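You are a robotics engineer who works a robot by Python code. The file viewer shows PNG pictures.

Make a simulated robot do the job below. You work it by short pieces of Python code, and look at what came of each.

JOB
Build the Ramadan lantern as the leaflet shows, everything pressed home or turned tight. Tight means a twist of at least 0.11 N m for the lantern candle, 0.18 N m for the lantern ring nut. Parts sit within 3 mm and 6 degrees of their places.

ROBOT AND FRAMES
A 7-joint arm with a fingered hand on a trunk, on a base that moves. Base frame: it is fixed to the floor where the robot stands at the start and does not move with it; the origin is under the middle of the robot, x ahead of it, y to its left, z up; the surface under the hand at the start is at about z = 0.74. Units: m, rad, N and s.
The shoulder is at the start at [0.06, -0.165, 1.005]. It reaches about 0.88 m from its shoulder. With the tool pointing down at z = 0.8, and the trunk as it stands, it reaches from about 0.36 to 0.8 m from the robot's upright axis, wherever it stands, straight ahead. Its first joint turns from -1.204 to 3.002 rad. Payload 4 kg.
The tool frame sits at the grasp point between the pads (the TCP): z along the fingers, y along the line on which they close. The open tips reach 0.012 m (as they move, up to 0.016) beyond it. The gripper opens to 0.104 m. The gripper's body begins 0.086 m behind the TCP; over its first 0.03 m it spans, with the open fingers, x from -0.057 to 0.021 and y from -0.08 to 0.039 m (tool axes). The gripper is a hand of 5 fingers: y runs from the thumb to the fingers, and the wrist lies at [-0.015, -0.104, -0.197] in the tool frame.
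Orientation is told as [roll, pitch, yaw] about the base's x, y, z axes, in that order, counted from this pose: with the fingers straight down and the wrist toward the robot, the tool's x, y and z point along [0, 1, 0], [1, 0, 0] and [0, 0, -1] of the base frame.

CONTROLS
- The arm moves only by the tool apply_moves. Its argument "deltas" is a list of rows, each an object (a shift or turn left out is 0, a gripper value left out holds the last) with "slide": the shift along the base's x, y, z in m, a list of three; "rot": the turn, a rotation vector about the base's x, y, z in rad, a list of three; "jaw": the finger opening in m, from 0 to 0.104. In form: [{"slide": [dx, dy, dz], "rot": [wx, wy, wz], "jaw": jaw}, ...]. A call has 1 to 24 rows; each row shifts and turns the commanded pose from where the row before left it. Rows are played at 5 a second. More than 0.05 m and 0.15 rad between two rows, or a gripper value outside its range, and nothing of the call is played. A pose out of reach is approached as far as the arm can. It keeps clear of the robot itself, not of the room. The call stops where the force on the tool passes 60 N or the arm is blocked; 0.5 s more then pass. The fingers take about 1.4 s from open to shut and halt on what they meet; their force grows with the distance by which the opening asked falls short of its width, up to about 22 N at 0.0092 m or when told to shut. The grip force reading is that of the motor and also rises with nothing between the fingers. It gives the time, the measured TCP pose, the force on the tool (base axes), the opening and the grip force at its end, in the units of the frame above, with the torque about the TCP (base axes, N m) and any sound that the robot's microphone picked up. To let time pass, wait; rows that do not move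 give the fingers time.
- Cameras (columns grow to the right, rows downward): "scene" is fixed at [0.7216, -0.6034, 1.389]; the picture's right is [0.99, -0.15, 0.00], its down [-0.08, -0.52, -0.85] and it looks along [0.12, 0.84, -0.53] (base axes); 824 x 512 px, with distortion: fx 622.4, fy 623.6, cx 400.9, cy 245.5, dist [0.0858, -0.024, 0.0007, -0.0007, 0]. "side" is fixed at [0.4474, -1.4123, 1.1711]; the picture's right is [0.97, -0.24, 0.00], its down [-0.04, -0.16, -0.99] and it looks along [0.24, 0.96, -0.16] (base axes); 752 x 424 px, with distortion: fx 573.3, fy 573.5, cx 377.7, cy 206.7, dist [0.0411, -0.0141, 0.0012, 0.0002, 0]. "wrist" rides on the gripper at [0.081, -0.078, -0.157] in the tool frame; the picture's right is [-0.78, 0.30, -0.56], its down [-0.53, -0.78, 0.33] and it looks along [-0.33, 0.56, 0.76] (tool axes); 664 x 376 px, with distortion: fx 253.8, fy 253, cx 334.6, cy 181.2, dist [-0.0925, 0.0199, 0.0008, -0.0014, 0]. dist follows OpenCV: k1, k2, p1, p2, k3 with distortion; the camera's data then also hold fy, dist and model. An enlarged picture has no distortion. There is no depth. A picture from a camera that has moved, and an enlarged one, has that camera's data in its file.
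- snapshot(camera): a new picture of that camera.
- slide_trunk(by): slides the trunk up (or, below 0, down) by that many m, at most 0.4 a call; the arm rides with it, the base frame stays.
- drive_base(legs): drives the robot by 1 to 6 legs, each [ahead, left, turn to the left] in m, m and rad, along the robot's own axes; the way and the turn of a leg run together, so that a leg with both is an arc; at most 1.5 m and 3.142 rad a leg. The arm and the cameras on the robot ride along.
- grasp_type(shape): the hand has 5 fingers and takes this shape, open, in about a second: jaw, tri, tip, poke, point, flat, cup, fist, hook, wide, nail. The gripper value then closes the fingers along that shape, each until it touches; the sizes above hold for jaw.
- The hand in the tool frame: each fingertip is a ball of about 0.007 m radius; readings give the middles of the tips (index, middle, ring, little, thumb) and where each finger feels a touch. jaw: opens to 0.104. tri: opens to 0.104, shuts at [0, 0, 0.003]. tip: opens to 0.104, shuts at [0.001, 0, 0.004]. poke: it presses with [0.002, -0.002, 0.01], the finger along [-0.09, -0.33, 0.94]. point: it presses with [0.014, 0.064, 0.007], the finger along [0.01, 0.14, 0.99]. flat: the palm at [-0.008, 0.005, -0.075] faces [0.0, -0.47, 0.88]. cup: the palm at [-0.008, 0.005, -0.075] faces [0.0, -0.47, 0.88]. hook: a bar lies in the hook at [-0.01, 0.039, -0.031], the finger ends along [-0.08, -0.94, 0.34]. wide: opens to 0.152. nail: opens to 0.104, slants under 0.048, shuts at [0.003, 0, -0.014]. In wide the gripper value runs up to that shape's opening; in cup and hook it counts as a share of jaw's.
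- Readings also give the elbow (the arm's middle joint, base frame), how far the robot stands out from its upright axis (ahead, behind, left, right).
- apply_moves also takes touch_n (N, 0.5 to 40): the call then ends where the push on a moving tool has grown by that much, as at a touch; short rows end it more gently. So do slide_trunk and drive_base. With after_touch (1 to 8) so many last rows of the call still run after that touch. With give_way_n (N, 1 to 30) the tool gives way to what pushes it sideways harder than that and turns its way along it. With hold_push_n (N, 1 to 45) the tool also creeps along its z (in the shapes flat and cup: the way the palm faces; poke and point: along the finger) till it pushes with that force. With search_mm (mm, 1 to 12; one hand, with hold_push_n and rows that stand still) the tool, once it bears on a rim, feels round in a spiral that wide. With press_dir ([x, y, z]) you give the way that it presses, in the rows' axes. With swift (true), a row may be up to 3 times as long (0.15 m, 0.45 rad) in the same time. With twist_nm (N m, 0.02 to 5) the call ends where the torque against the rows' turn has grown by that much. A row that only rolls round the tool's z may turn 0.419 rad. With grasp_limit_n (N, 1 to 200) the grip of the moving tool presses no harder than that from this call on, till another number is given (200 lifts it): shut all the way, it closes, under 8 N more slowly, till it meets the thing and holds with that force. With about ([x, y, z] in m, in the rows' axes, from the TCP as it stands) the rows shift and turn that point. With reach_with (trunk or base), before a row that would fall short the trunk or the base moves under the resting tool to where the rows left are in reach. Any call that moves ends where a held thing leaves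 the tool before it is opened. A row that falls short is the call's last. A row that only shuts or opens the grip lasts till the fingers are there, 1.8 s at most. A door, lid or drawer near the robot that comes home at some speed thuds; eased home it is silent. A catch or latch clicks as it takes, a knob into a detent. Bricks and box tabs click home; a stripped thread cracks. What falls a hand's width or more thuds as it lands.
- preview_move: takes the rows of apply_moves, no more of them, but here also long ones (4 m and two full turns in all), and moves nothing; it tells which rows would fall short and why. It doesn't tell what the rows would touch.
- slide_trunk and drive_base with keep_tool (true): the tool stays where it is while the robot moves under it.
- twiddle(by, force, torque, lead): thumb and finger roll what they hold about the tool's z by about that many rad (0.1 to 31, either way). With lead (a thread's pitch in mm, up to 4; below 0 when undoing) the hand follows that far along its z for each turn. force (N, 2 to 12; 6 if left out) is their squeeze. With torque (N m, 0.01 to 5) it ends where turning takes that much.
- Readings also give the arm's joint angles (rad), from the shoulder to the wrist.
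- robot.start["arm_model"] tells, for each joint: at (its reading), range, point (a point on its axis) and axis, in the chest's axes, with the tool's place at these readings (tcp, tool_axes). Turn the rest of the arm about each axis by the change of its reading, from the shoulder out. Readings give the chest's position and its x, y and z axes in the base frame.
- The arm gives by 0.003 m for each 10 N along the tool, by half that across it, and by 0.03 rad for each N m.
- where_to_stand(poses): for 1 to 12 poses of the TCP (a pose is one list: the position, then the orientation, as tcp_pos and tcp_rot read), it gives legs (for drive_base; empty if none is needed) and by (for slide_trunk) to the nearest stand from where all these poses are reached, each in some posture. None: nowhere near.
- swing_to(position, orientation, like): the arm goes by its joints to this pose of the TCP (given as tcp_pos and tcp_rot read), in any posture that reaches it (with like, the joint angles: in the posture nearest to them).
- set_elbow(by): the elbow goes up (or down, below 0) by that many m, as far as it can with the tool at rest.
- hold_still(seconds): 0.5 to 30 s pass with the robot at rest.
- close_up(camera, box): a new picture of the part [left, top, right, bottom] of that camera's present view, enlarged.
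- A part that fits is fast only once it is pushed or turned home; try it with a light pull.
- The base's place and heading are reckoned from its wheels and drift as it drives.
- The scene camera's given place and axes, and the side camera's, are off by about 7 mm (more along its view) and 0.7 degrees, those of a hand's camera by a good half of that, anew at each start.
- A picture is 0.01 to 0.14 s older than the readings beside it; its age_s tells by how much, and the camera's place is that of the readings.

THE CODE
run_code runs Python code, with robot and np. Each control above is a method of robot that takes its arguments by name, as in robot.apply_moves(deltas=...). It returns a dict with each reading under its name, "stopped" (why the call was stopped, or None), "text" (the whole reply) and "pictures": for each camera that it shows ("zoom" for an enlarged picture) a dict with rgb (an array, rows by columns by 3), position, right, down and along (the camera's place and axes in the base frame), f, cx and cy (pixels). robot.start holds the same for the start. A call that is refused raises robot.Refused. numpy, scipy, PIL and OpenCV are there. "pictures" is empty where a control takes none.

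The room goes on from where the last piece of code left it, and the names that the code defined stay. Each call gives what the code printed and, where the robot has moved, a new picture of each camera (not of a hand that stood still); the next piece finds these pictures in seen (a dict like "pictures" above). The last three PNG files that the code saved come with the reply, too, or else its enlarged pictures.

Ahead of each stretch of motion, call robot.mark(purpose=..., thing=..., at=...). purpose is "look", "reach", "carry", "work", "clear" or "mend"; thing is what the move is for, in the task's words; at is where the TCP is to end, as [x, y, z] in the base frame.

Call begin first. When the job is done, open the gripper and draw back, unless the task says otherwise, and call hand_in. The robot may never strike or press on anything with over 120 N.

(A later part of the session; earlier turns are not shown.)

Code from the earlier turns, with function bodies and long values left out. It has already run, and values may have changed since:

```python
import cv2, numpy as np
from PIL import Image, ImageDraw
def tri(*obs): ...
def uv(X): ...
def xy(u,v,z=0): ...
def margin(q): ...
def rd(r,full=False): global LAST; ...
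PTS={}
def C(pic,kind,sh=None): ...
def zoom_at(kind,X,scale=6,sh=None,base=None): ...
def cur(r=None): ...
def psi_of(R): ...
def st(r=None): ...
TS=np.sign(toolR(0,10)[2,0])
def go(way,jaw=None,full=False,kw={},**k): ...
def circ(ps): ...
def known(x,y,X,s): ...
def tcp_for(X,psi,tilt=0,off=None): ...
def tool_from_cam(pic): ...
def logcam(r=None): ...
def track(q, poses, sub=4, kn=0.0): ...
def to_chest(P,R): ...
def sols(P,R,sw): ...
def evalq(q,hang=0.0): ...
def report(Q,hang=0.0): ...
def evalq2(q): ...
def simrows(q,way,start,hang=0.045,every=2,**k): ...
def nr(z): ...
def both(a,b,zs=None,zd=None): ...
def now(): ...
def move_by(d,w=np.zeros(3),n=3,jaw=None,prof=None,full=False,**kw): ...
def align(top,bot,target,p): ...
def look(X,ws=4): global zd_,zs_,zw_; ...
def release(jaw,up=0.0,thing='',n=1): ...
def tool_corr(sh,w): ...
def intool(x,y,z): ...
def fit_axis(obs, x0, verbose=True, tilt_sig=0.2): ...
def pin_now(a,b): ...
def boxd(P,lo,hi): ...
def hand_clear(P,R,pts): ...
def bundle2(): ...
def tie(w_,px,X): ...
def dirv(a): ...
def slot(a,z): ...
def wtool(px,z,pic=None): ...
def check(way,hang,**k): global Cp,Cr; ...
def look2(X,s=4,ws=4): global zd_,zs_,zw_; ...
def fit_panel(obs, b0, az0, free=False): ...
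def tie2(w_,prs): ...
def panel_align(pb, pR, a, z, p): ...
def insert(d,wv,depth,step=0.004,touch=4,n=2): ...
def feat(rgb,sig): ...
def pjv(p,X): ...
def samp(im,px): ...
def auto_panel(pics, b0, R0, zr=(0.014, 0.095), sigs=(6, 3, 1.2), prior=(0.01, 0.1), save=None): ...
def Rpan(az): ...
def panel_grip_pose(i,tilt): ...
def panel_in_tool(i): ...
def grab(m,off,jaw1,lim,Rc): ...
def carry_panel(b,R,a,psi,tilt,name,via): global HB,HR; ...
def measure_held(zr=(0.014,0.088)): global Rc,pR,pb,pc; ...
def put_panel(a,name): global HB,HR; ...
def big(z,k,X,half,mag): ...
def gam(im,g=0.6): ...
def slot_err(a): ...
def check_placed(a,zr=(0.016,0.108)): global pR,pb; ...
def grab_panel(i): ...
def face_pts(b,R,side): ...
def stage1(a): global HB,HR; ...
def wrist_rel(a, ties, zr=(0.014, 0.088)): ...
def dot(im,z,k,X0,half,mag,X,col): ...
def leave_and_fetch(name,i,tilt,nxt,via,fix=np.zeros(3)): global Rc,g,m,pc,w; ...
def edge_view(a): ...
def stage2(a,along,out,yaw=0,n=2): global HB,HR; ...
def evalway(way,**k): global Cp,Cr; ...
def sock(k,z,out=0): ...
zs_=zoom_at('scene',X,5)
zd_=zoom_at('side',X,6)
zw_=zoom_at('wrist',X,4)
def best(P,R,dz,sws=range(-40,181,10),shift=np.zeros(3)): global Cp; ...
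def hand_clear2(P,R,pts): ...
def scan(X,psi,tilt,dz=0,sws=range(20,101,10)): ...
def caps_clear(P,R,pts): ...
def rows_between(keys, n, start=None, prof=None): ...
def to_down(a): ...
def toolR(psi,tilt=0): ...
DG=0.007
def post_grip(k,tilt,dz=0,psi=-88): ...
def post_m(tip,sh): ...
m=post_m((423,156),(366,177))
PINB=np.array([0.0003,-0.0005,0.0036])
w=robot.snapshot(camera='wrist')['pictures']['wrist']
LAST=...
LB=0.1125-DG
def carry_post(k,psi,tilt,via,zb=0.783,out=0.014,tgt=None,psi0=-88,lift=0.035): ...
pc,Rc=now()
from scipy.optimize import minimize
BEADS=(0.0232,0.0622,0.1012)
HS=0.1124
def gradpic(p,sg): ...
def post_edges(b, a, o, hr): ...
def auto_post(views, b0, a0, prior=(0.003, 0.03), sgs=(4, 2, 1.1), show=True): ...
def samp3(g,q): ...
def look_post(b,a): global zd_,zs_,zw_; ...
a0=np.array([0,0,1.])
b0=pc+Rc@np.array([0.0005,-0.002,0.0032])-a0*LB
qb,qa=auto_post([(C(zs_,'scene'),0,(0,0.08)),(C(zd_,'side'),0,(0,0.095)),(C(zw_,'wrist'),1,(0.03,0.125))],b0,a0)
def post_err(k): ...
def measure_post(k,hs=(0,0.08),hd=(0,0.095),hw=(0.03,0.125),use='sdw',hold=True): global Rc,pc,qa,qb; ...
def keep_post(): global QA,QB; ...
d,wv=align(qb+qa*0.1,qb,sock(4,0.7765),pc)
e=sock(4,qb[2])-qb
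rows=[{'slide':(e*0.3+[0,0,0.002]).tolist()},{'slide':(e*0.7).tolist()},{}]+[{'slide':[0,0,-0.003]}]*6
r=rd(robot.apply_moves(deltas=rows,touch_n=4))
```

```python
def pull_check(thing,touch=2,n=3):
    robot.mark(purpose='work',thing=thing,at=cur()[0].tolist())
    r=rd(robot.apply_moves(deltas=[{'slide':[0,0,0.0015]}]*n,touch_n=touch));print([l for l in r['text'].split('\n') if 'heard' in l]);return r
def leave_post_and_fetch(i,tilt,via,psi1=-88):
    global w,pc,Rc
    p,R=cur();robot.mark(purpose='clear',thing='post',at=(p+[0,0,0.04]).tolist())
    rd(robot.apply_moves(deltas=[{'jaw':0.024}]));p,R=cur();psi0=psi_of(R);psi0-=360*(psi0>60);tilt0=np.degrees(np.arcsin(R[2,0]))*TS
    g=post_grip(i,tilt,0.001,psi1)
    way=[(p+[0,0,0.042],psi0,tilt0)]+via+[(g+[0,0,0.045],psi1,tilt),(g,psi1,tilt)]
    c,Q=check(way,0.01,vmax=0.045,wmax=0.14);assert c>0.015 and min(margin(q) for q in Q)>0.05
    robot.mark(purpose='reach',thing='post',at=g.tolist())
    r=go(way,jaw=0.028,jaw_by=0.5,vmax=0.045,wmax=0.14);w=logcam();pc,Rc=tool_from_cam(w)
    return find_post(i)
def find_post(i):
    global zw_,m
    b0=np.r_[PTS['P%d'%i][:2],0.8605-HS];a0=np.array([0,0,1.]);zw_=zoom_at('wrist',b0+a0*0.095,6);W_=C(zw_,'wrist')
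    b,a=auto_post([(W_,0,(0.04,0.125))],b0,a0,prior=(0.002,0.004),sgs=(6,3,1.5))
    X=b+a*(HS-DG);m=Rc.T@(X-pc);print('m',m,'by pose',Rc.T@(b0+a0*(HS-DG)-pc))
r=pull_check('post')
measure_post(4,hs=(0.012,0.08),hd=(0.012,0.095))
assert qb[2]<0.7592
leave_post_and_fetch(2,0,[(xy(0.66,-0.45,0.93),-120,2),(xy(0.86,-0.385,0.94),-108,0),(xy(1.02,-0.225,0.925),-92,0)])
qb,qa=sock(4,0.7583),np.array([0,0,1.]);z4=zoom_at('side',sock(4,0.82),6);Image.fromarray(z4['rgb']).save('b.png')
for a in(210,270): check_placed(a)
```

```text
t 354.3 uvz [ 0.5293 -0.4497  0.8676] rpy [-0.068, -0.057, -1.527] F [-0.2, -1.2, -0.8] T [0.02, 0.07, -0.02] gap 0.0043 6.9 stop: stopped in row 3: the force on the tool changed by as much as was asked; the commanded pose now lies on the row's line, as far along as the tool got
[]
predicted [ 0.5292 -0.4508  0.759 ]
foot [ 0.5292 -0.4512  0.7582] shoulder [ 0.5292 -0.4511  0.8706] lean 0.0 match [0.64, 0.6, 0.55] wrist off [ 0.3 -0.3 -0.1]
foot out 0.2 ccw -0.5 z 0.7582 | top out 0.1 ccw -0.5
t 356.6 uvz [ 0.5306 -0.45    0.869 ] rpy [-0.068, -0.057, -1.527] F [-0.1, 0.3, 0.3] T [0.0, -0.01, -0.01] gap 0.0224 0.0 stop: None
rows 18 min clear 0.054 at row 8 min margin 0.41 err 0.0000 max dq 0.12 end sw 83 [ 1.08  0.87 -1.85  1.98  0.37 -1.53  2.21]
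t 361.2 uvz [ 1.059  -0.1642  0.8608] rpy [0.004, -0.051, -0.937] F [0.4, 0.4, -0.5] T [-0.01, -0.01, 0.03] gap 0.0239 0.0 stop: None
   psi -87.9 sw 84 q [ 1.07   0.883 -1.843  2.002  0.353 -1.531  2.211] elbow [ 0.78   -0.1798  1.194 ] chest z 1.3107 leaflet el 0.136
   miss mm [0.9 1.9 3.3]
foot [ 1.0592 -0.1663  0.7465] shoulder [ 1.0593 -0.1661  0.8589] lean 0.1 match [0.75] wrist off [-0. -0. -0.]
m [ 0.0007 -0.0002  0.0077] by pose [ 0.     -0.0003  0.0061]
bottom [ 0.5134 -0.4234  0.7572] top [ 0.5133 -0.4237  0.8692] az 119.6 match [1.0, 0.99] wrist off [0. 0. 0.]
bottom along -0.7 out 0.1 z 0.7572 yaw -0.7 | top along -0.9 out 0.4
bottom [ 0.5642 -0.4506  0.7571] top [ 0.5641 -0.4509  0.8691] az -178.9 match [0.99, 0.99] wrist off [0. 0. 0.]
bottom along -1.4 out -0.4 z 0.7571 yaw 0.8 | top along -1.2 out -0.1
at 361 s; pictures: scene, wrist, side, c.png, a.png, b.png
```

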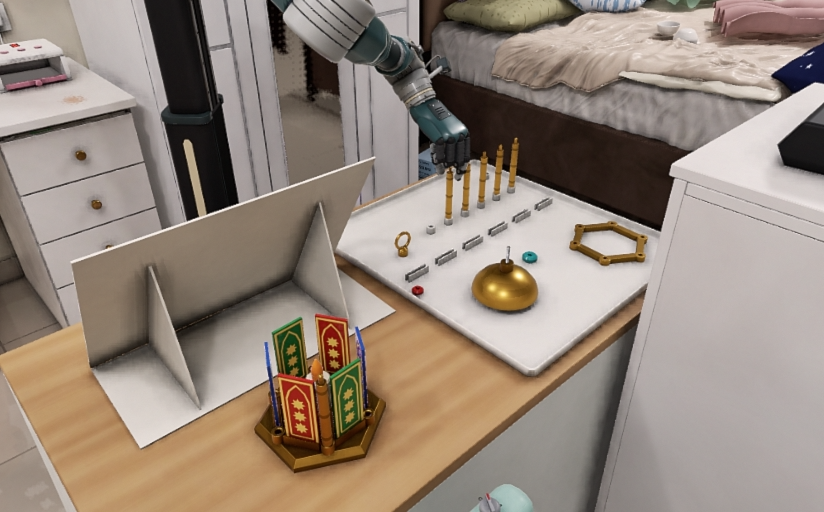

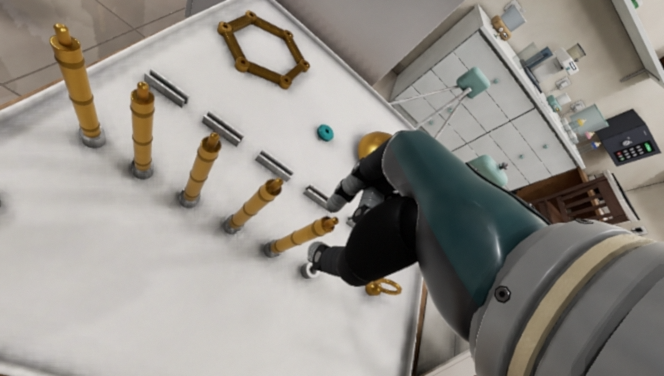

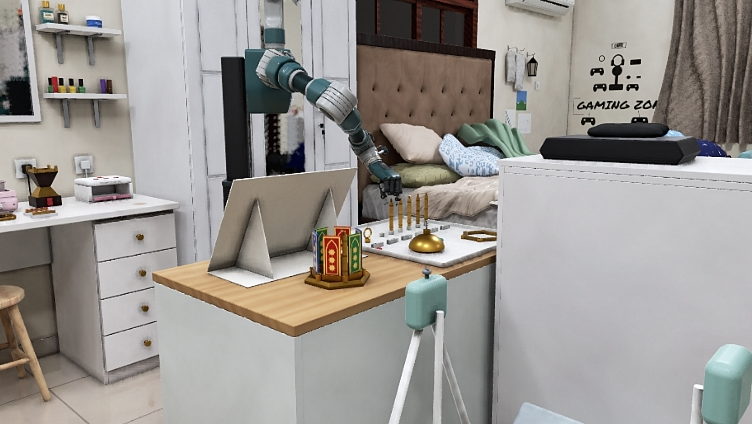

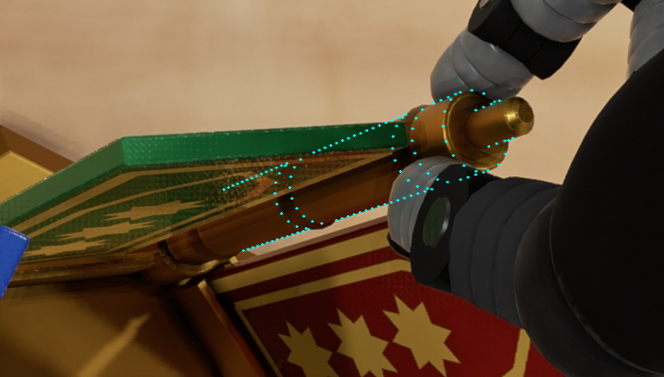

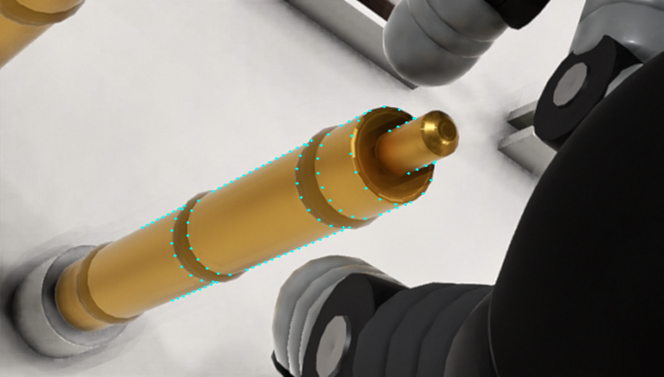

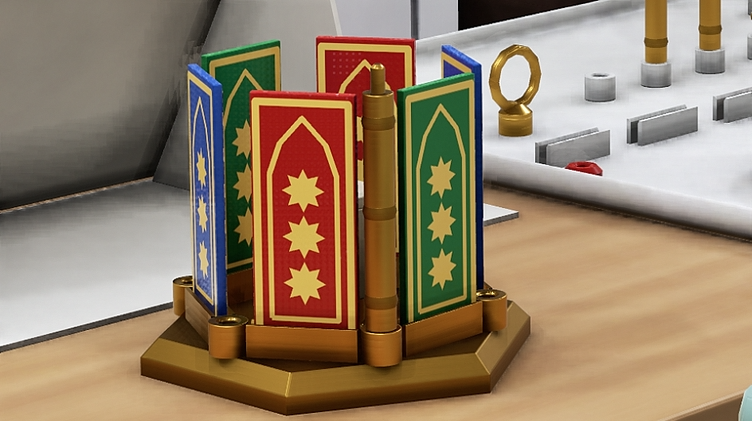

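```python
def grab_post():
    global QB,QA
    r=grab(m-[0,0,0.0005],PINB,0.022,7,Rc);logcam();assert r['finger_force']>5 and r['touch'][4] is not None and r['touch'][0] is not None
    pc_,Rc_=now();QA=Rc_.T@np.array([0,0,1.]);QB=np.array([0.0005,-0.002,0.0032])-QA*LB
def near(k,out,zb,psi,tilt,side=0): return tcp_for(sock(k,zb+LB,out)+dirv(60*k+90)*side,psi,tilt,np.array([0.0005,-0.002,0.0032]))
robot.mark(purpose='reach',thing='post',at=cur()[0].tolist())
grab_post()
carry_post(3,-176,0,lambda t:[(xy(0.99,-0.26,0.915),-97),(xy(0.85,-0.385,0.935),-116),(xy(0.68,-0.48,0.92),-135),(xy(0.545,-0.492,0.912),-152),(near(3,0.022,0.796,-168,0,0.04),-168),(near(3,0.022,0.786,-176,0,0.004),-175)],tgt=near(3,0.005,0.780,-176,0))
measure_post(3)
```

```text
t 362.9 uvz [ 1.0576 -0.1647  0.8569] rpy [0.004, -0.051, -0.937] F [-0.3, -0.4, 0.3] T [-0.01, -0.04, -0.01] gap 0.0097 6.9 stop: None
[0.0007, 0.0076, 0.0036] [-0.0095, -0.0023, -0.0526] [-0.0002, -0.0142, 0.0019] [[0.0025, 0.0043, 0.0039], None, None, None, [0.0012, -0.009, 0.0027]]
rows 25 min clear 0.055 at row 10 min margin 0.43 err 0.0000 max dq 0.13 end sw 45 [ 0.96  1.52 -1.83  1.01  1.27 -1.05  2.1 ]
t 369.2 uvz [ 0.4921 -0.3957  0.8854] rpy [0.002, -0.052, -2.473] F [0.2, -0.6, 0.4] T [-0.02, 0.02, 0.0] gap 0.0079 3.3 stop: None
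   psi -175.9 sw 46 q [ 0.922  1.531 -1.773  1.04   1.243 -1.065  2.121] elbow [ 0.5978 -0.1183  1.2826] chest z 1.3096 leaflet wrist 0.093
   miss mm [ 2.5 -1.8 -3.4]
[[0.0034, 0.0042, 0.0038], None, None, None, [0.0022, -0.0071, 0.0033]]
predicted [ 0.4928 -0.3965  0.7777]
foot [ 0.4913 -0.3973  0.7775] shoulder [ 0.4931 -0.3985  0.8898] lean 1.1 match [0.61, 0.68, 0.62] wrist off [-0.2 -0.3 -0.3]
foot out 5.1 ccw 3.1 z 0.7775 | top out 3.3 ccw 4.3
at 369 s; pictures: scene, wrist, side, a.png, b.png, c.png
```

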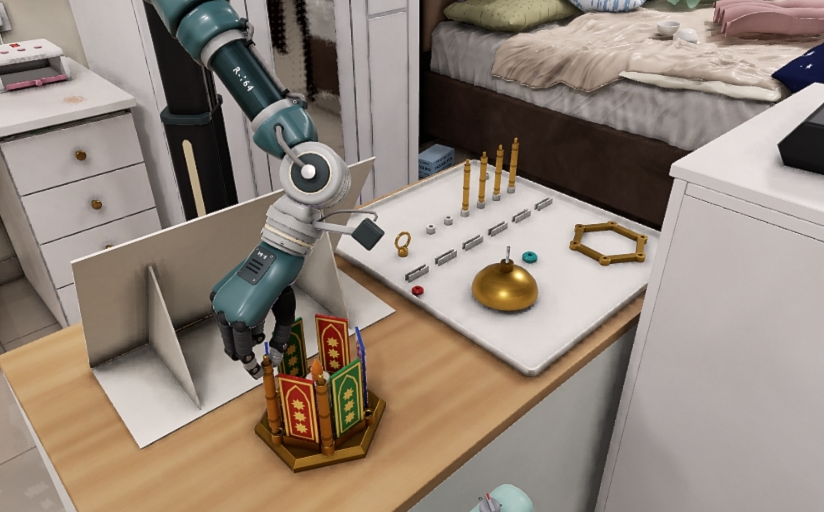

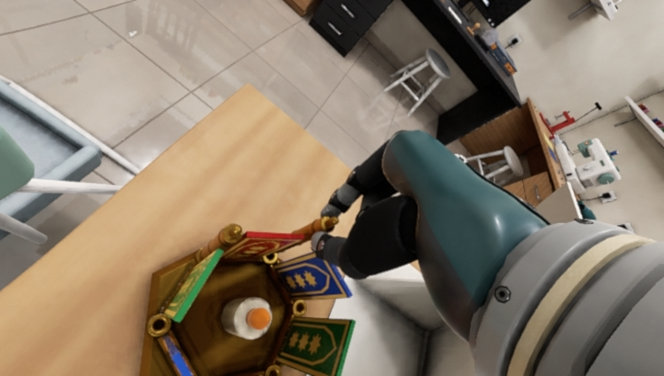

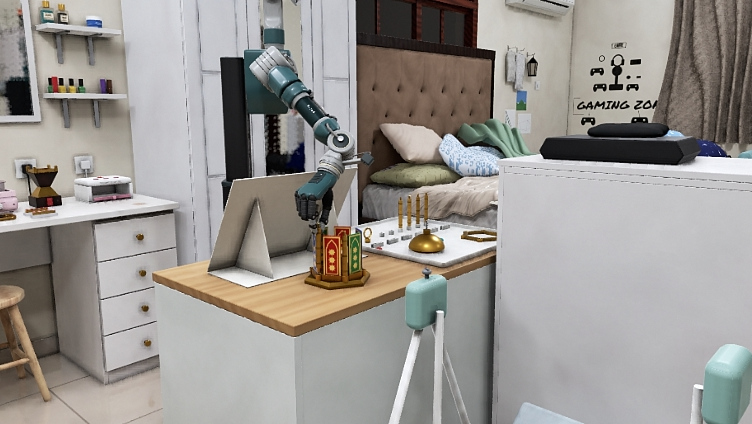

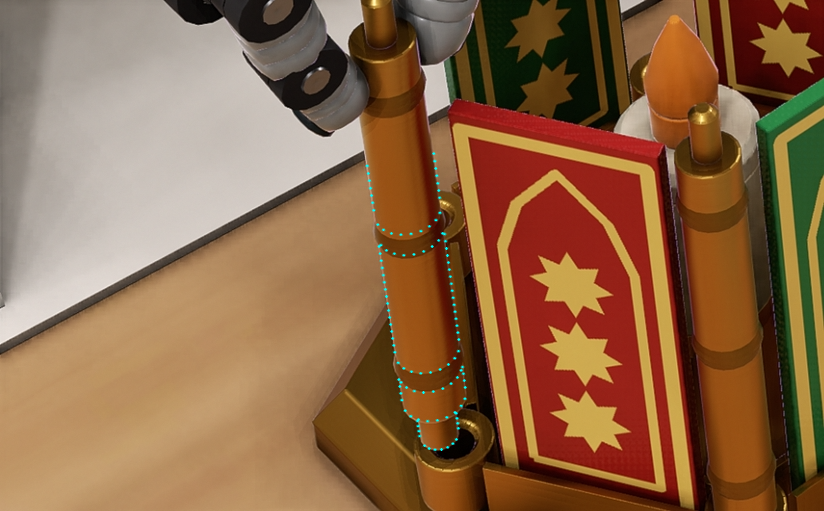

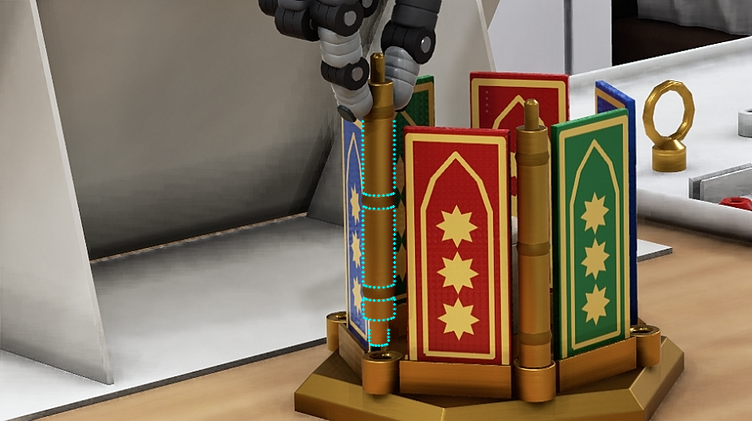

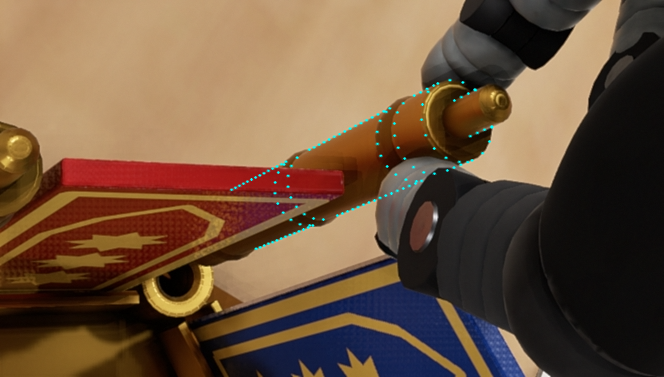

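```python
def seat_post(k,zs=0.7745,bias=np.zeros(3),touch=4,**kw):
    keep_post()
    d,wv=align(qb+qa*0.1,qb,sock(k,min(zs,qb[2]))+bias,pc);print(uv(d),np.degrees(wv))
    rows=[{'slide':(d*a).tolist(),'rot':(wv*a).tolist()} for a in(0.45,0.4,0.15)]+[{'slide':[0,0,-0.003]}]*8
    r=rd(robot.apply_moves(deltas=rows,touch_n=touch));print([l for l in r['text'].split('\n') if 'heard' in l],r.get('touch'));logcam()
    measure_post(k,**kw)
seat_post(3,hs=(0.012,0.08),hd=(0.012,0.095))
```

```text
[ 0.0033  0.0043 -0.003 ] [ 0.0251 -1.1316  0.    ]
t 371.7 uvz [ 0.4943 -0.3912  0.8605] rpy [0.01, -0.029, -2.479] F [-0.2, 0.9, 0.7] T [0.01, -0.02, 0.0] gap 0.0072 2.9 stop: None
[] [[0.0064, 0.0018, 0.0039], None, None, None, [0.0051, -0.0071, 0.0032]]
predicted [ 0.4953 -0.3935  0.7514]
foot [ 0.5005 -0.393   0.7525] shoulder [ 0.4998 -0.3942  0.8649] lean 0.7 match [0.47, 0.49, 0.57] wrist off [ 0.9  0.1 -0.6]
foot out -4.1 ccw -1.2 z 0.7525 | top out -3.4 ccw -0.0
at 372 s; pictures: scene, wrist, side, a.png, b.png, c.png
```

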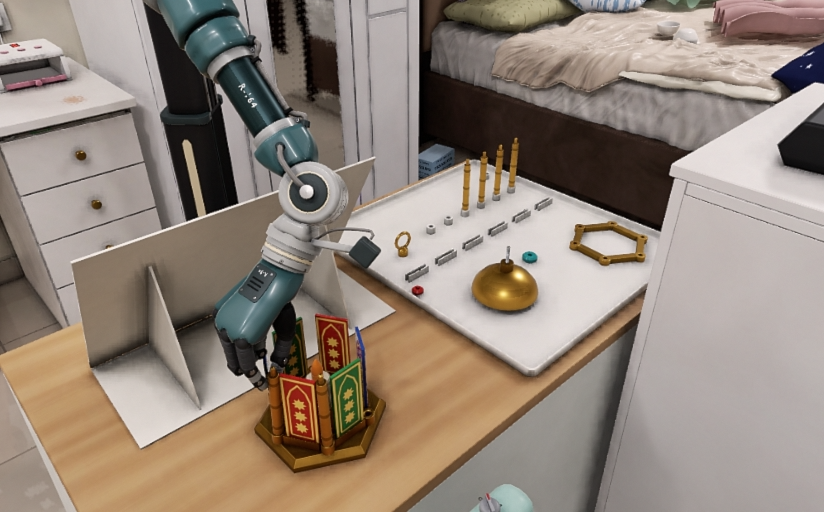

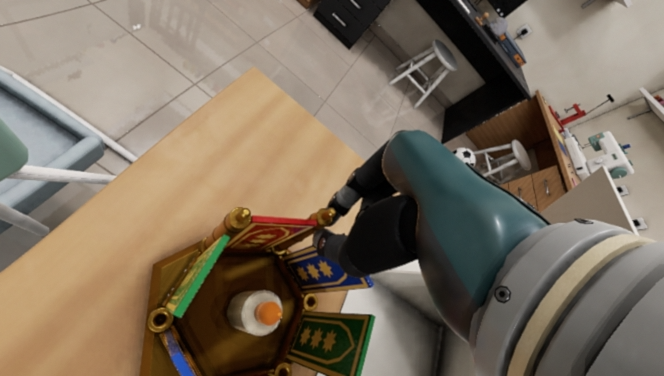

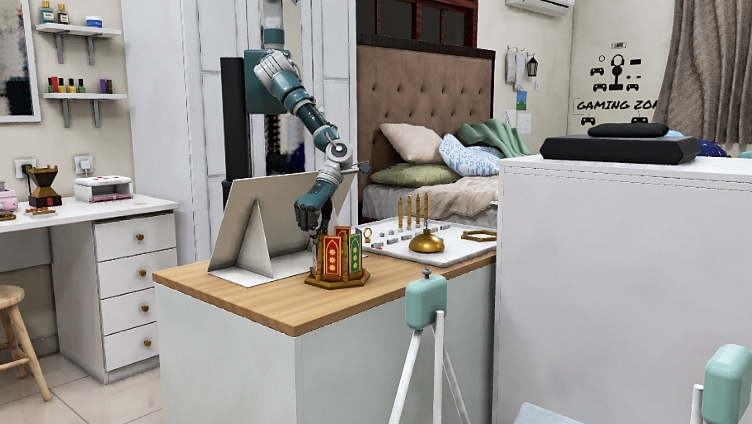

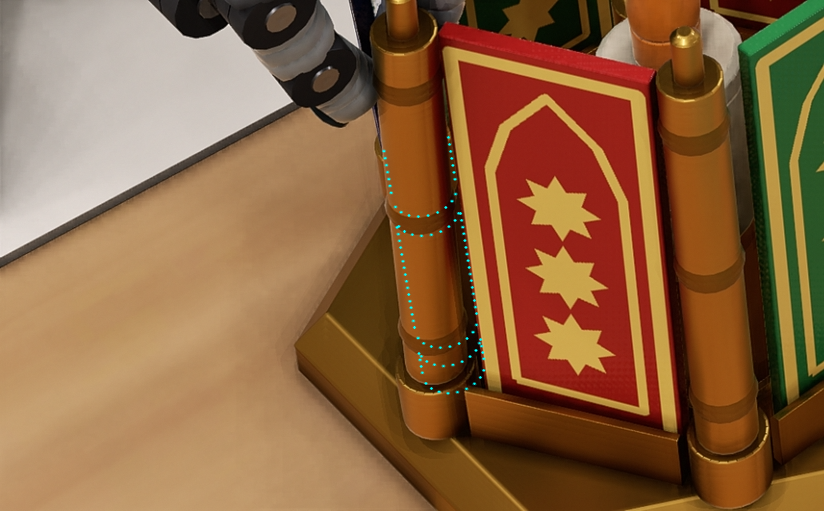

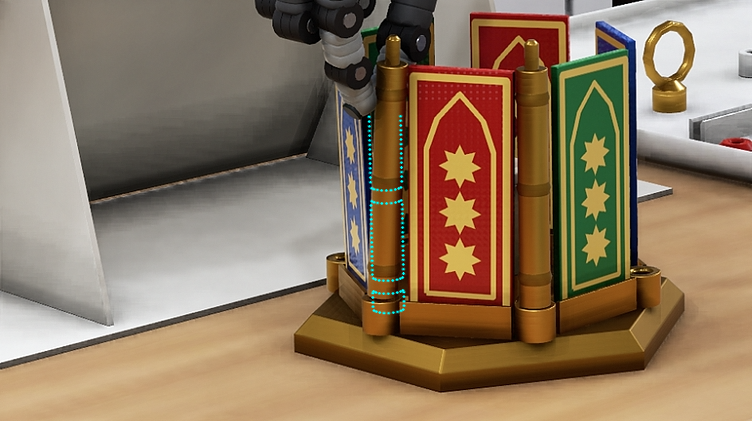

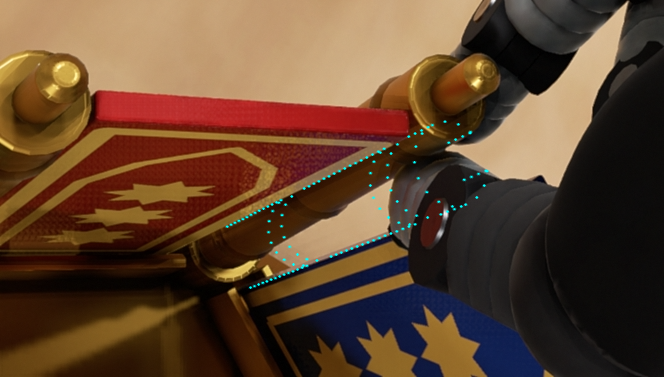

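```python
qb=sock(3,0.7595);qa=np.array([0,0,1.])+dirv(290)*0.025;qa/=np.linalg.norm(qa)
measure_post(3,hs=(0.012,0.125),hd=(0.012,0.125),hw=(0.06,0.125),hold=False)
print(Rc.T@(qb+qa*(HS-DG)-pc),LAST['fingertips'])
for a in(150,210): check_placed(a)
for i in(0,4): X=pc+Rc@np.array(LAST['fingertips'][i]);print(uv(X),(X-slot(150,0))@dirv(150),(X-slot(150,0))@dirv(240))
```

```text
predicted [ 0.4964 -0.3942  0.7595]
foot [ 0.496  -0.3946  0.76  ] shoulder [ 0.4974 -0.3987  0.8724] lean 2.2 match [0.51, 0.56, 0.37] wrist off [-0.4 -0.2 -0.2]
foot out 0.4 ccw 0.4 z 0.7600 | top out -1.0 ccw 4.5
[ 0.007  -0.0041 -0.005 ] [[0.0014, 0.0056, 0.0038], [-0.0085, -0.0039, -0.0525], [-0.0246, -0.0057, -0.0614], [-0.0364, -0.0067, -0.0667], [-0.0001, -0.0118, 0.002]]
bottom [ 0.5216 -0.356   0.7536] top [ 0.5201 -0.3526  0.8655] az 60.5 match [0.73] wrist off [0. 0. 0.]
bottom along 12.5 out -2.9 z 0.7536 yaw 0.2 | top along 14.7 out 0.1
bottom [ 0.5134 -0.4234  0.7576] top [ 0.5141 -0.4256  0.8696] az 119.4 match [0.99, 0.99] wrist off [0. 0. 0.]
bottom along -0.8 out 0.1 z 0.7576 yaw -0.9 | top along -3.0 out 0.6
[ 0.487  -0.3936  0.8568] 0.008557622389138094 0.037254028711332016
[ 0.5043 -0.3909  0.8581] -0.0051608255808857405 0.02636979071628549
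at 372 s; pictures: a.png, b.png, c.png
```

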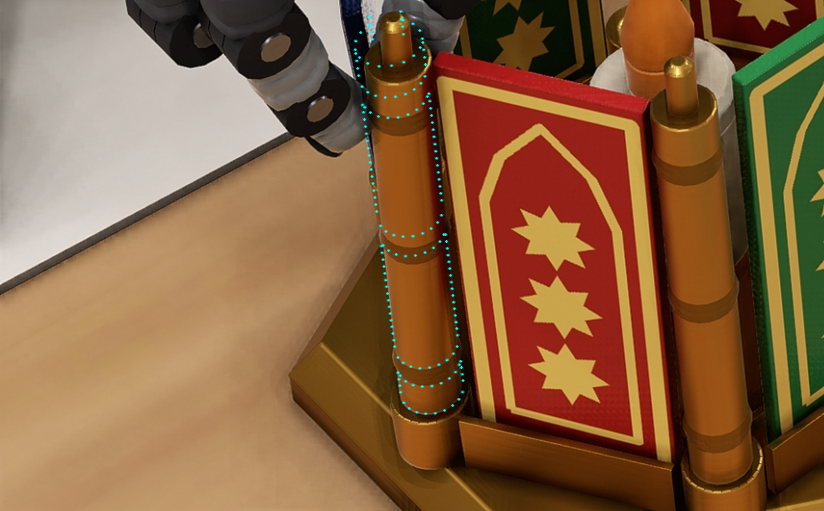

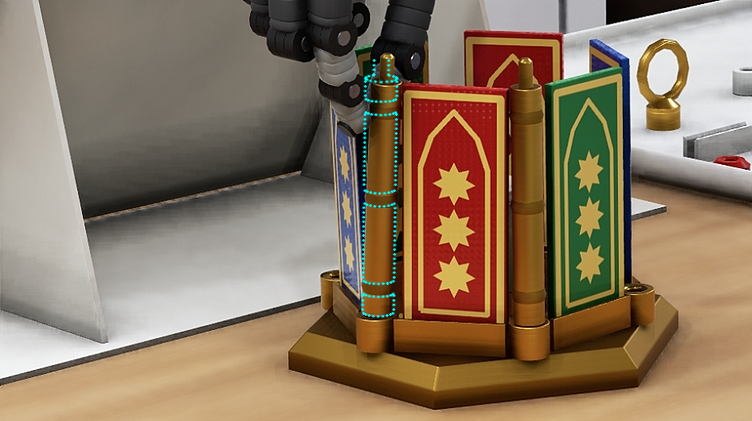

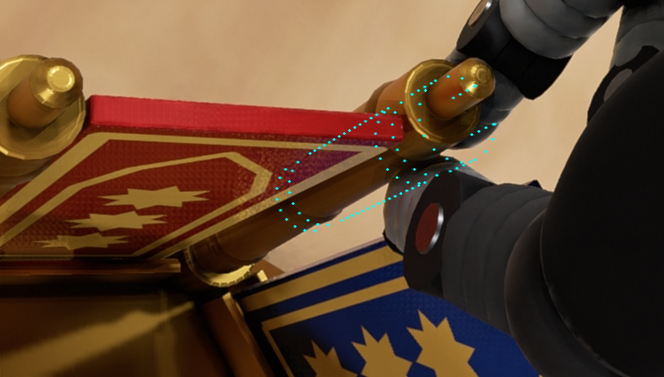

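```python
X,e=tri((C(zs_,'scene'),(395,19)),(C(zd_,'side'),(387,55)),(C(zw_,'wrist'),(481,75)));print(uv(X),e)
robot.mark(purpose='mend',thing='post',at=near(3,0,0.759,-176,0).tolist())
tg=sock(3,0.8645)+dirv(270)*0.001-Rc@np.array([0.0005,-0.001,0.0035]);d=tg-pc;print(uv(d))
r=rd(robot.apply_moves(deltas=[{'jaw':0.024,'slide':(d*[0.5,0.5,0]).tolist()},{'slide':(d*[0.5,0.5,0.6]).tolist()},{'slide':(d*[0,0,0.4]).tolist()}]));print(r['fingertips'][0],r['fingertips'][4],r.get('touch'))
w=logcam();pc,Rc=tool_from_cam(w);look_post(sock(3,0.775),np.array([0,0,1.]))
for n,z in zip('abc',(zs_,zd_,zw_)): Image.fromarray(z['rgb']).save(n+'.png')
```

```text
[ 0.4962 -0.4038  0.8831] [0.0008, 0.0002, 0.001]
[ 0.0029 -0.003   0.0076]
t 373.4 uvz [ 0.4979 -0.3937  0.8664] rpy [0.01, -0.029, -2.479] F [0.1, -0.7, -0.8] T [0.0, 0.0, 0.03] gap 0.0248 0.1 stop: None
[-0.0001, 0.0198, 0.0041] [-0.001, -0.0198, 0.0027] None
at 374 s; pictures: scene, wrist, side, a.png, b.png, c.png
```

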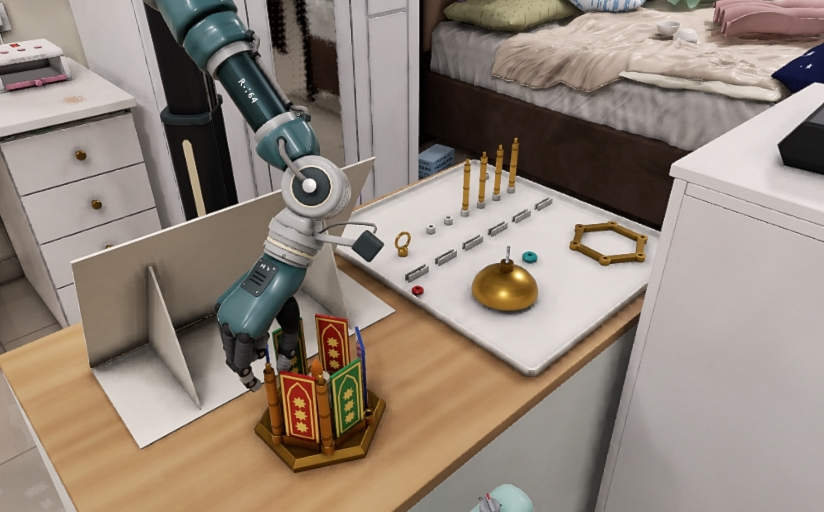

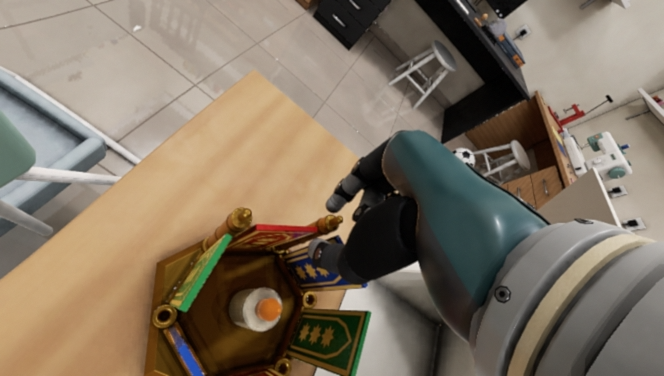

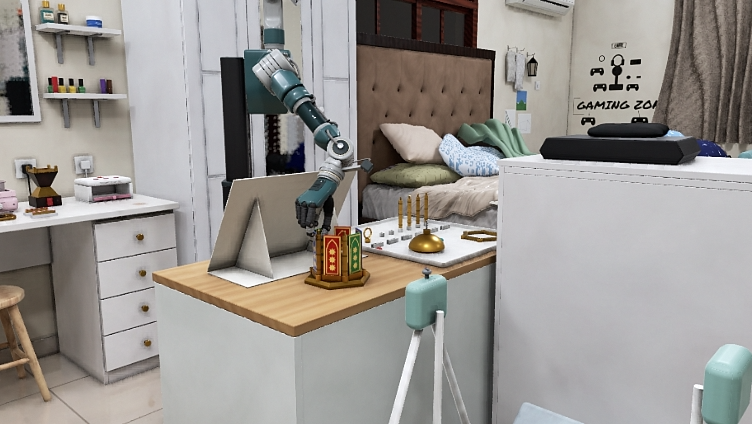

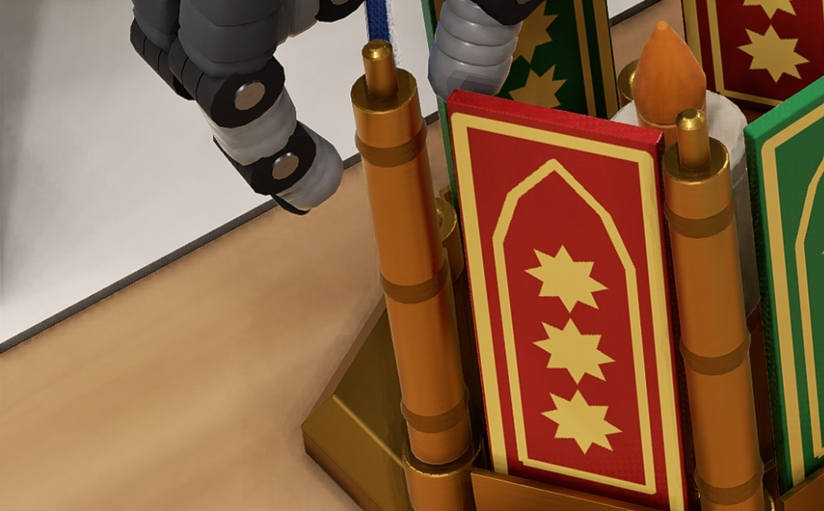

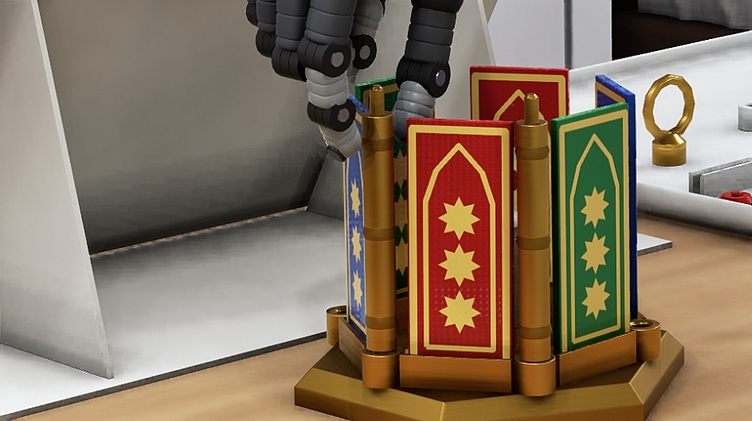

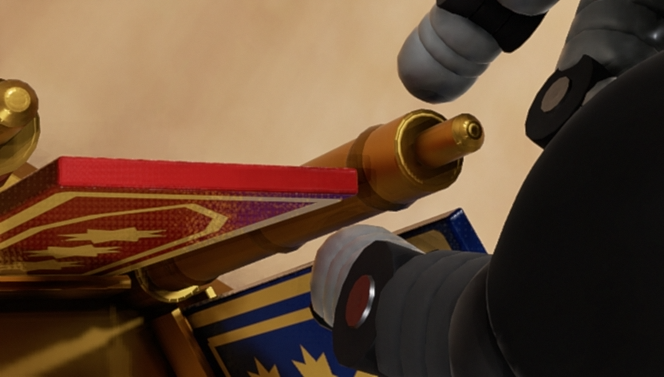

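```python
qb=sock(3,0.7585);qa=np.array([0,0,1.])
measure_post(3,hs=(0.012,0.125),hd=(0.012,0.125),hw=(0.09,0.125),hold=False)
print(Rc.T@(qb+qa*(HS-DG)-pc));print(wtool((474,130),qb[2]+0.124,zw_) )
for a in(150,210): check_placed(a)
```

```text
predicted [ 0.4964 -0.3942  0.7585]
foot [ 0.4967 -0.3932  0.7594] shoulder [ 0.4962 -0.3942  0.8718] lean 0.5 match [0.61, 0.64, 0.66] wrist off [0.  0.9 0.2]
foot out -0.3 ccw -1.0 z 0.7594 | top out 0.2 ccw -0.0
[ 0.0017 -0.0004  0.0014]
[ 0.0064 -0.0063 -0.0173]
bottom [ 0.516  -0.3621  0.7557] top [ 0.5181 -0.36    0.8676] az 60.4 match [0.59] wrist off [0. 0. 0.]
bottom along 4.5 out -1.0 z 0.7557 yaw 0.1 | top along 7.3 out -1.8
bottom [ 0.5134 -0.4235  0.7573] top [ 0.5176 -0.4213  0.8692] az 120.1 match [0.99, 0.99] wrist off [0. 0. 0.]
bottom along -0.8 out 0.2 z 0.7573 yaw -0.2 | top along -1.0 out -4.6
at 374 s; pictures: a.png, b.png, c.png
```

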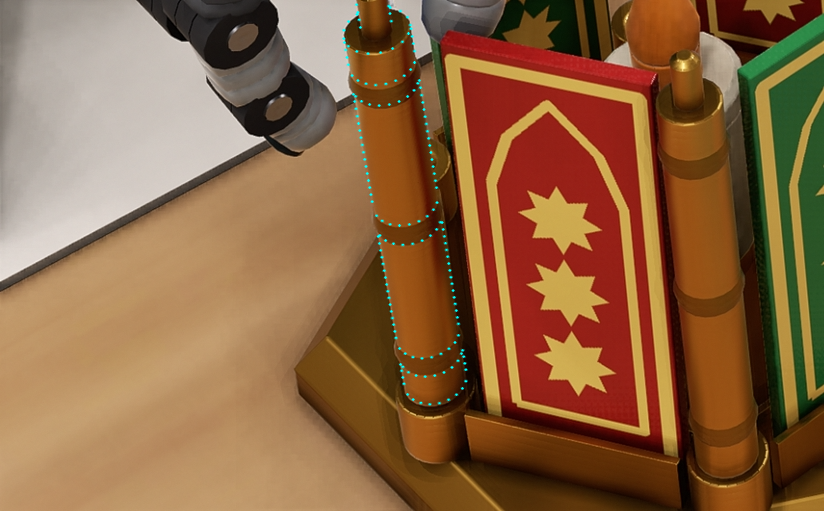

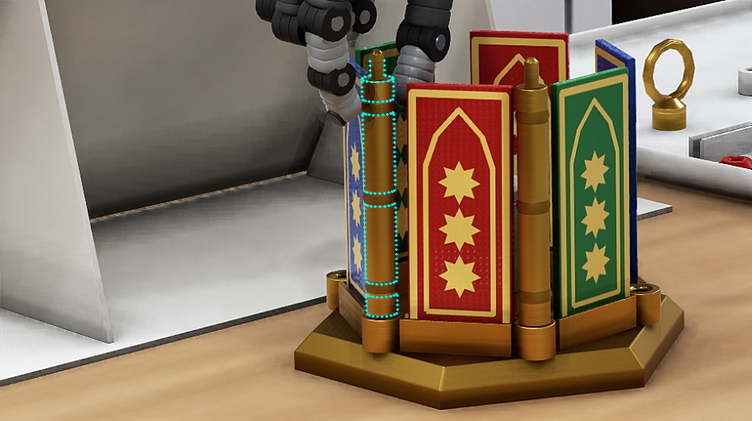

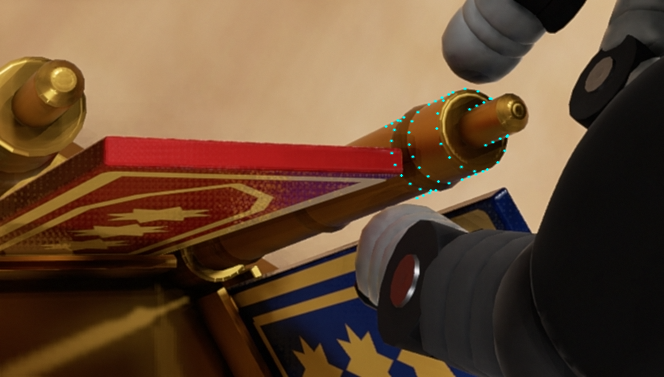

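```python
print(wtool((518,110),qb[2]+0.124,zw_))
robot.mark(purpose='work',thing='post',at=(cur()[0]-[0,0,0.002]).tolist())
r=rd(robot.apply_moves(deltas=[{'jaw':0.0}],grasp_limit_n=8));print(r['fingertips'][0],r['fingertips'][4],r.get('touch'))
r=rd(robot.apply_moves(deltas=[{'slide':[0,0,-0.0015]}]*4,touch_n=6));print([l for l in r['text'].split('\n') if 'heard' in l],r.get('touch'));logcam()
qb=sock(3,0.7585);qa=np.array([0,0,1.]);measure_post(3,hs=(0.012,0.125),hd=(0.012,0.125),hw=(0.09,0.125),hold=False)
```

```text
[ 0.0005  0.0005 -0.0172]
t 375.7 uvz [ 0.4981 -0.3933  0.8661] rpy [0.01, -0.029, -2.479] F [-0.5, 0.9, 0.2] T [0.02, 0.05, 0.01] gap 0.0116 8.1 stop: None
[0.0008, 0.0106, 0.0046] [-0.0002, -0.0107, 0.002] [[0.001, 0.0067, 0.0029], None, None, None, [0.0003, -0.0061, 0.003]]
t 377.5 uvz [ 0.497  -0.3934  0.8633] rpy [0.01, -0.029, -2.477] F [1.1, 2.0, 2.6] T [0.0, 0.0, -0.01] gap 0.0124 8.6 stop: stopped in row 4: the force on the tool changed by as much as was asked; the commanded pose now lies on the row's line, as far along as the tool got
['heard: snap'] [[0.0004, 0.0062, 0.0033], None, None, None, [0.0009, -0.0061, 0.0033]]
predicted [ 0.4964 -0.3942  0.7585]
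foot [ 0.4964 -0.3934  0.7578] shoulder [ 0.4959 -0.3938  0.8702] lean 0.4 match [0.6, 0.6, 0.51] wrist off [-0.4  1.   0.8]
foot out -0.0 ccw -0.8 z 0.7578 | top out 0.5 ccw -0.4
at 378 s; pictures: scene, wrist, side, a.png, b.png, c.png
```

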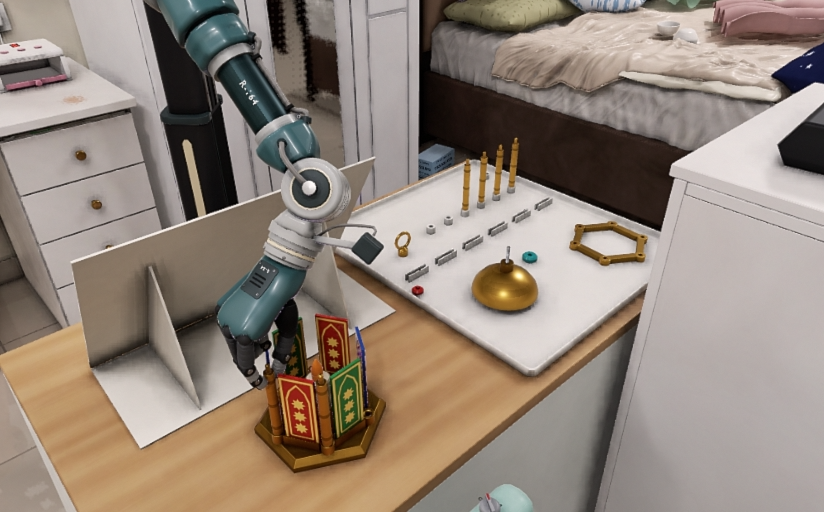

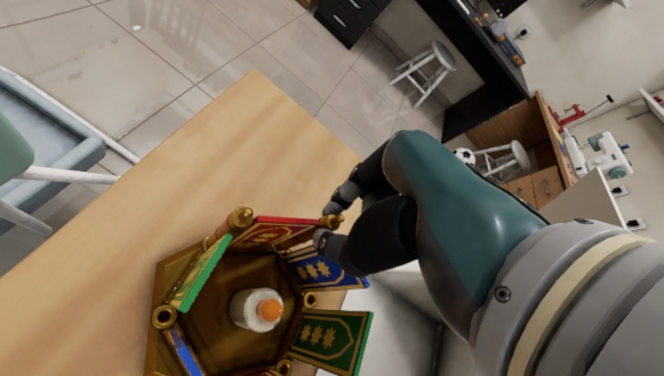

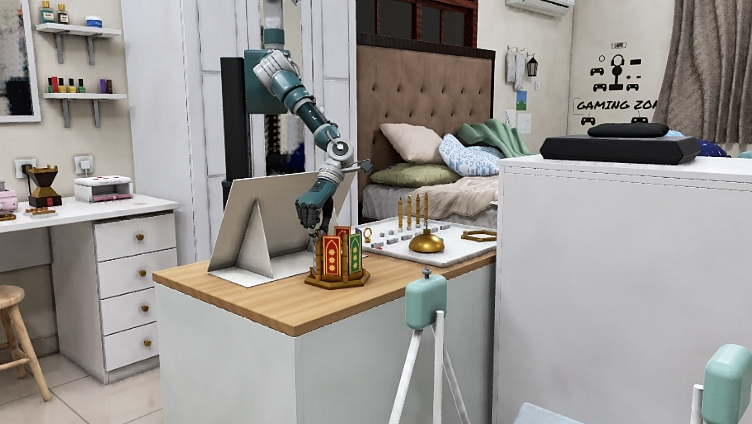

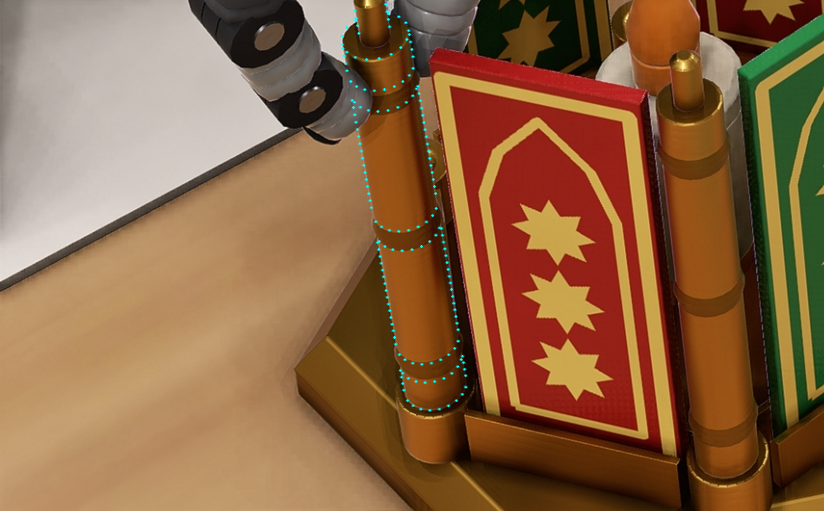

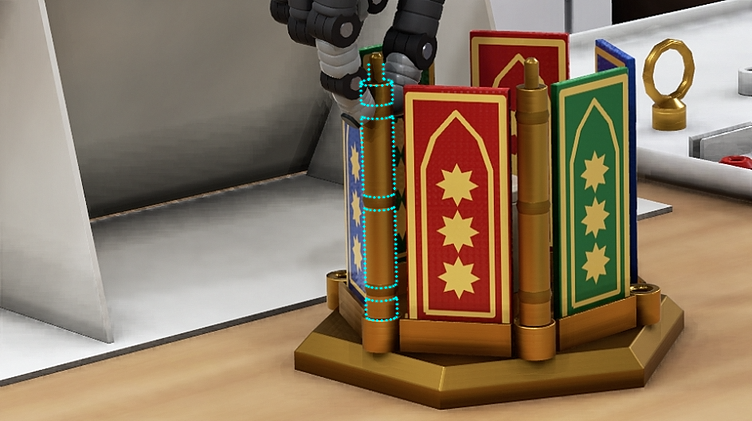

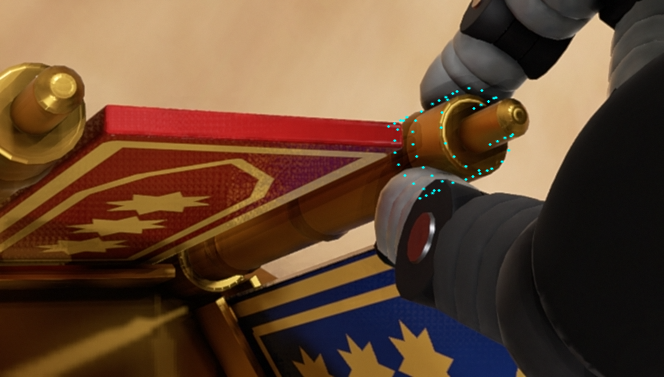

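```python
r=pull_check('post')
p,R=cur()
def plan(i,k,psi,tilt,psi1,cvia):
    g=post_grip(i,tilt,0.001,psi1)
    way=[(p+[0,0,0.042],-176,0),(xy(0.66,-0.43,0.93),-150,tilt/2),(xy(0.87,-0.385,0.94),-115,tilt),(xy(1.06,-0.225,0.925),psi1-4,tilt),(g+[0,0,0.045],psi1,tilt),(g,psi1,tilt)]
    print('K%d'%k,psi,tilt,psi1);c,Q=check(way,0.01,vmax=0.045,wmax=0.14)
    way+=[(g+[0,0,0.035],psi1,tilt)]+[(x,ps,tilt) for x,ps in cvia]+[(near(k,0.005,0.78,psi,tilt),psi,tilt),(near(k,0,0.758,psi,tilt),psi,tilt)]
    c,Q=check(way,0.01,vmax=0.036,wmax=0.12);return Q
for psi,tilt in[(-68,15),(-68,22),(-72,22),(-64,0),(-64,-10)]:
    Q=plan(3,5,psi,tilt,-80,[(xy(1.02,-0.27,0.92),-82),(xy(0.87,-0.41,0.94),-85),(xy(0.70,-0.49,0.92),-78),(near(5,0.03,0.787,psi,tilt,0.006),psi)])
    print('   q6',Q[-10:,5].round(2),'q5',Q[-10:,4].round(2))
```

```text
t 378.4 uvz [ 0.4971 -0.3938  0.8646] rpy [0.008, -0.027, -2.477] F [0.3, 1.9, -0.4] T [0.0, -0.01, 0.02] gap 0.0119 7.8 stop: None
[]
K5 -68 15 -80
rows 20 min clear 0.082 at row 8 min margin 0.25 err 0.0000 max dq 0.11 end sw 90 [ 1.07  0.65 -1.74  1.77  0.46 -1.67  1.86]
rows 44 min clear 0.050 at row 42 min margin 0.00 err 0.0168 max dq 0.74 end sw 41 [ 1.64  1.58 -2.57  1.14  0.19 -0.03  1.54]
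   q6 [-1.   -0.9  -0.78 -0.66 -0.54 -0.39 -0.21 -0.1  -0.04 -0.03] q5 [0.63 0.66 0.7  0.75 0.82 0.92 1.16 1.37 0.92 0.19]
K5 -68 22 -80
rows 20 min clear 0.092 at row 7 min margin 0.17 err 0.0000 max dq 0.11 end sw 90 [ 1.08  0.58 -1.76  1.7   0.52 -1.75  1.8 ]
rows 44 min clear 0.037 at row 43 min margin 0.19 err 0.0000 max dq 0.33 end sw 40 [ 1.06  1.58 -2.03  1.21  0.09 -0.19  1.58]
   q6 [-1.12 -1.01 -0.9  -0.79 -0.66 -0.51 -0.33 -0.22 -0.2  -0.19] q5 [0.6  0.61 0.63 0.65 0.68 0.69 0.7  0.55 0.25 0.09]
K5 -72 22 -80
rows 20 min clear 0.092 at row 7 min margin 0.17 err 0.0000 max dq 0.11 end sw 90 [ 1.08  0.58 -1.76  1.7   0.52 -1.75  1.8 ]
rows 44 min clear 0.038 at row 43 min margin 0.19 err 0.0000 max dq 0.25 end sw 41 [ 1.03  1.57 -1.98  1.23  0.24 -0.26  1.47]
   q6 [-1.12 -1.01 -0.9  -0.78 -0.66 -0.52 -0.38 -0.29 -0.27 -0.26] q5 [0.6  0.61 0.63 0.65 0.68 0.69 0.68 0.57 0.35 0.24]
K5 -64 0 -80
rows 20 min clear 0.061 at row 8 min margin 0.45 err 0.0000 max dq 0.11 end sw 90 [ 1.01  0.8  -1.71  1.9   0.33 -1.48  2.02]
rows 44 min clear 0.061 at row 10 min margin 0.00 err 0.0265 max dq 0.95 end sw 55 [-0.47  1.4  -0.24  0.85  2.79 -0.45 -1.19]
   q6 [-0.71 -0.6  -0.5  -0.39 -0.3  -0.25 -0.36 -0.44 -0.44 -0.45] q5 [0.72 0.81 0.93 1.12 1.46 2.18 2.86 2.86 2.86 2.79]
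K5 -64 -10 -80
rows 20 min clear 0.050 at row 8 min margin 0.44 err 0.0000 max dq 0.12 end sw 88 [ 0.96  0.88 -1.7   1.95  0.21 -1.33  2.14]
rows 44 min clear 0.049 at row 10 min margin 0.00 err 0.0053 max dq 0.64 end sw 60 [-0.06  1.31 -0.54  0.56  2.82 -0.75 -1.21]
   q6 [-0.49 -0.4  -0.31 -0.25 -0.27 -0.4  -0.63 -0.74 -0.74 -0.75] q5 [0.8  0.97 1.25 1.73 2.35 2.86 2.86 2.86 2.86 2.82]
at 378 s; pictures: scene, wrist, side
```

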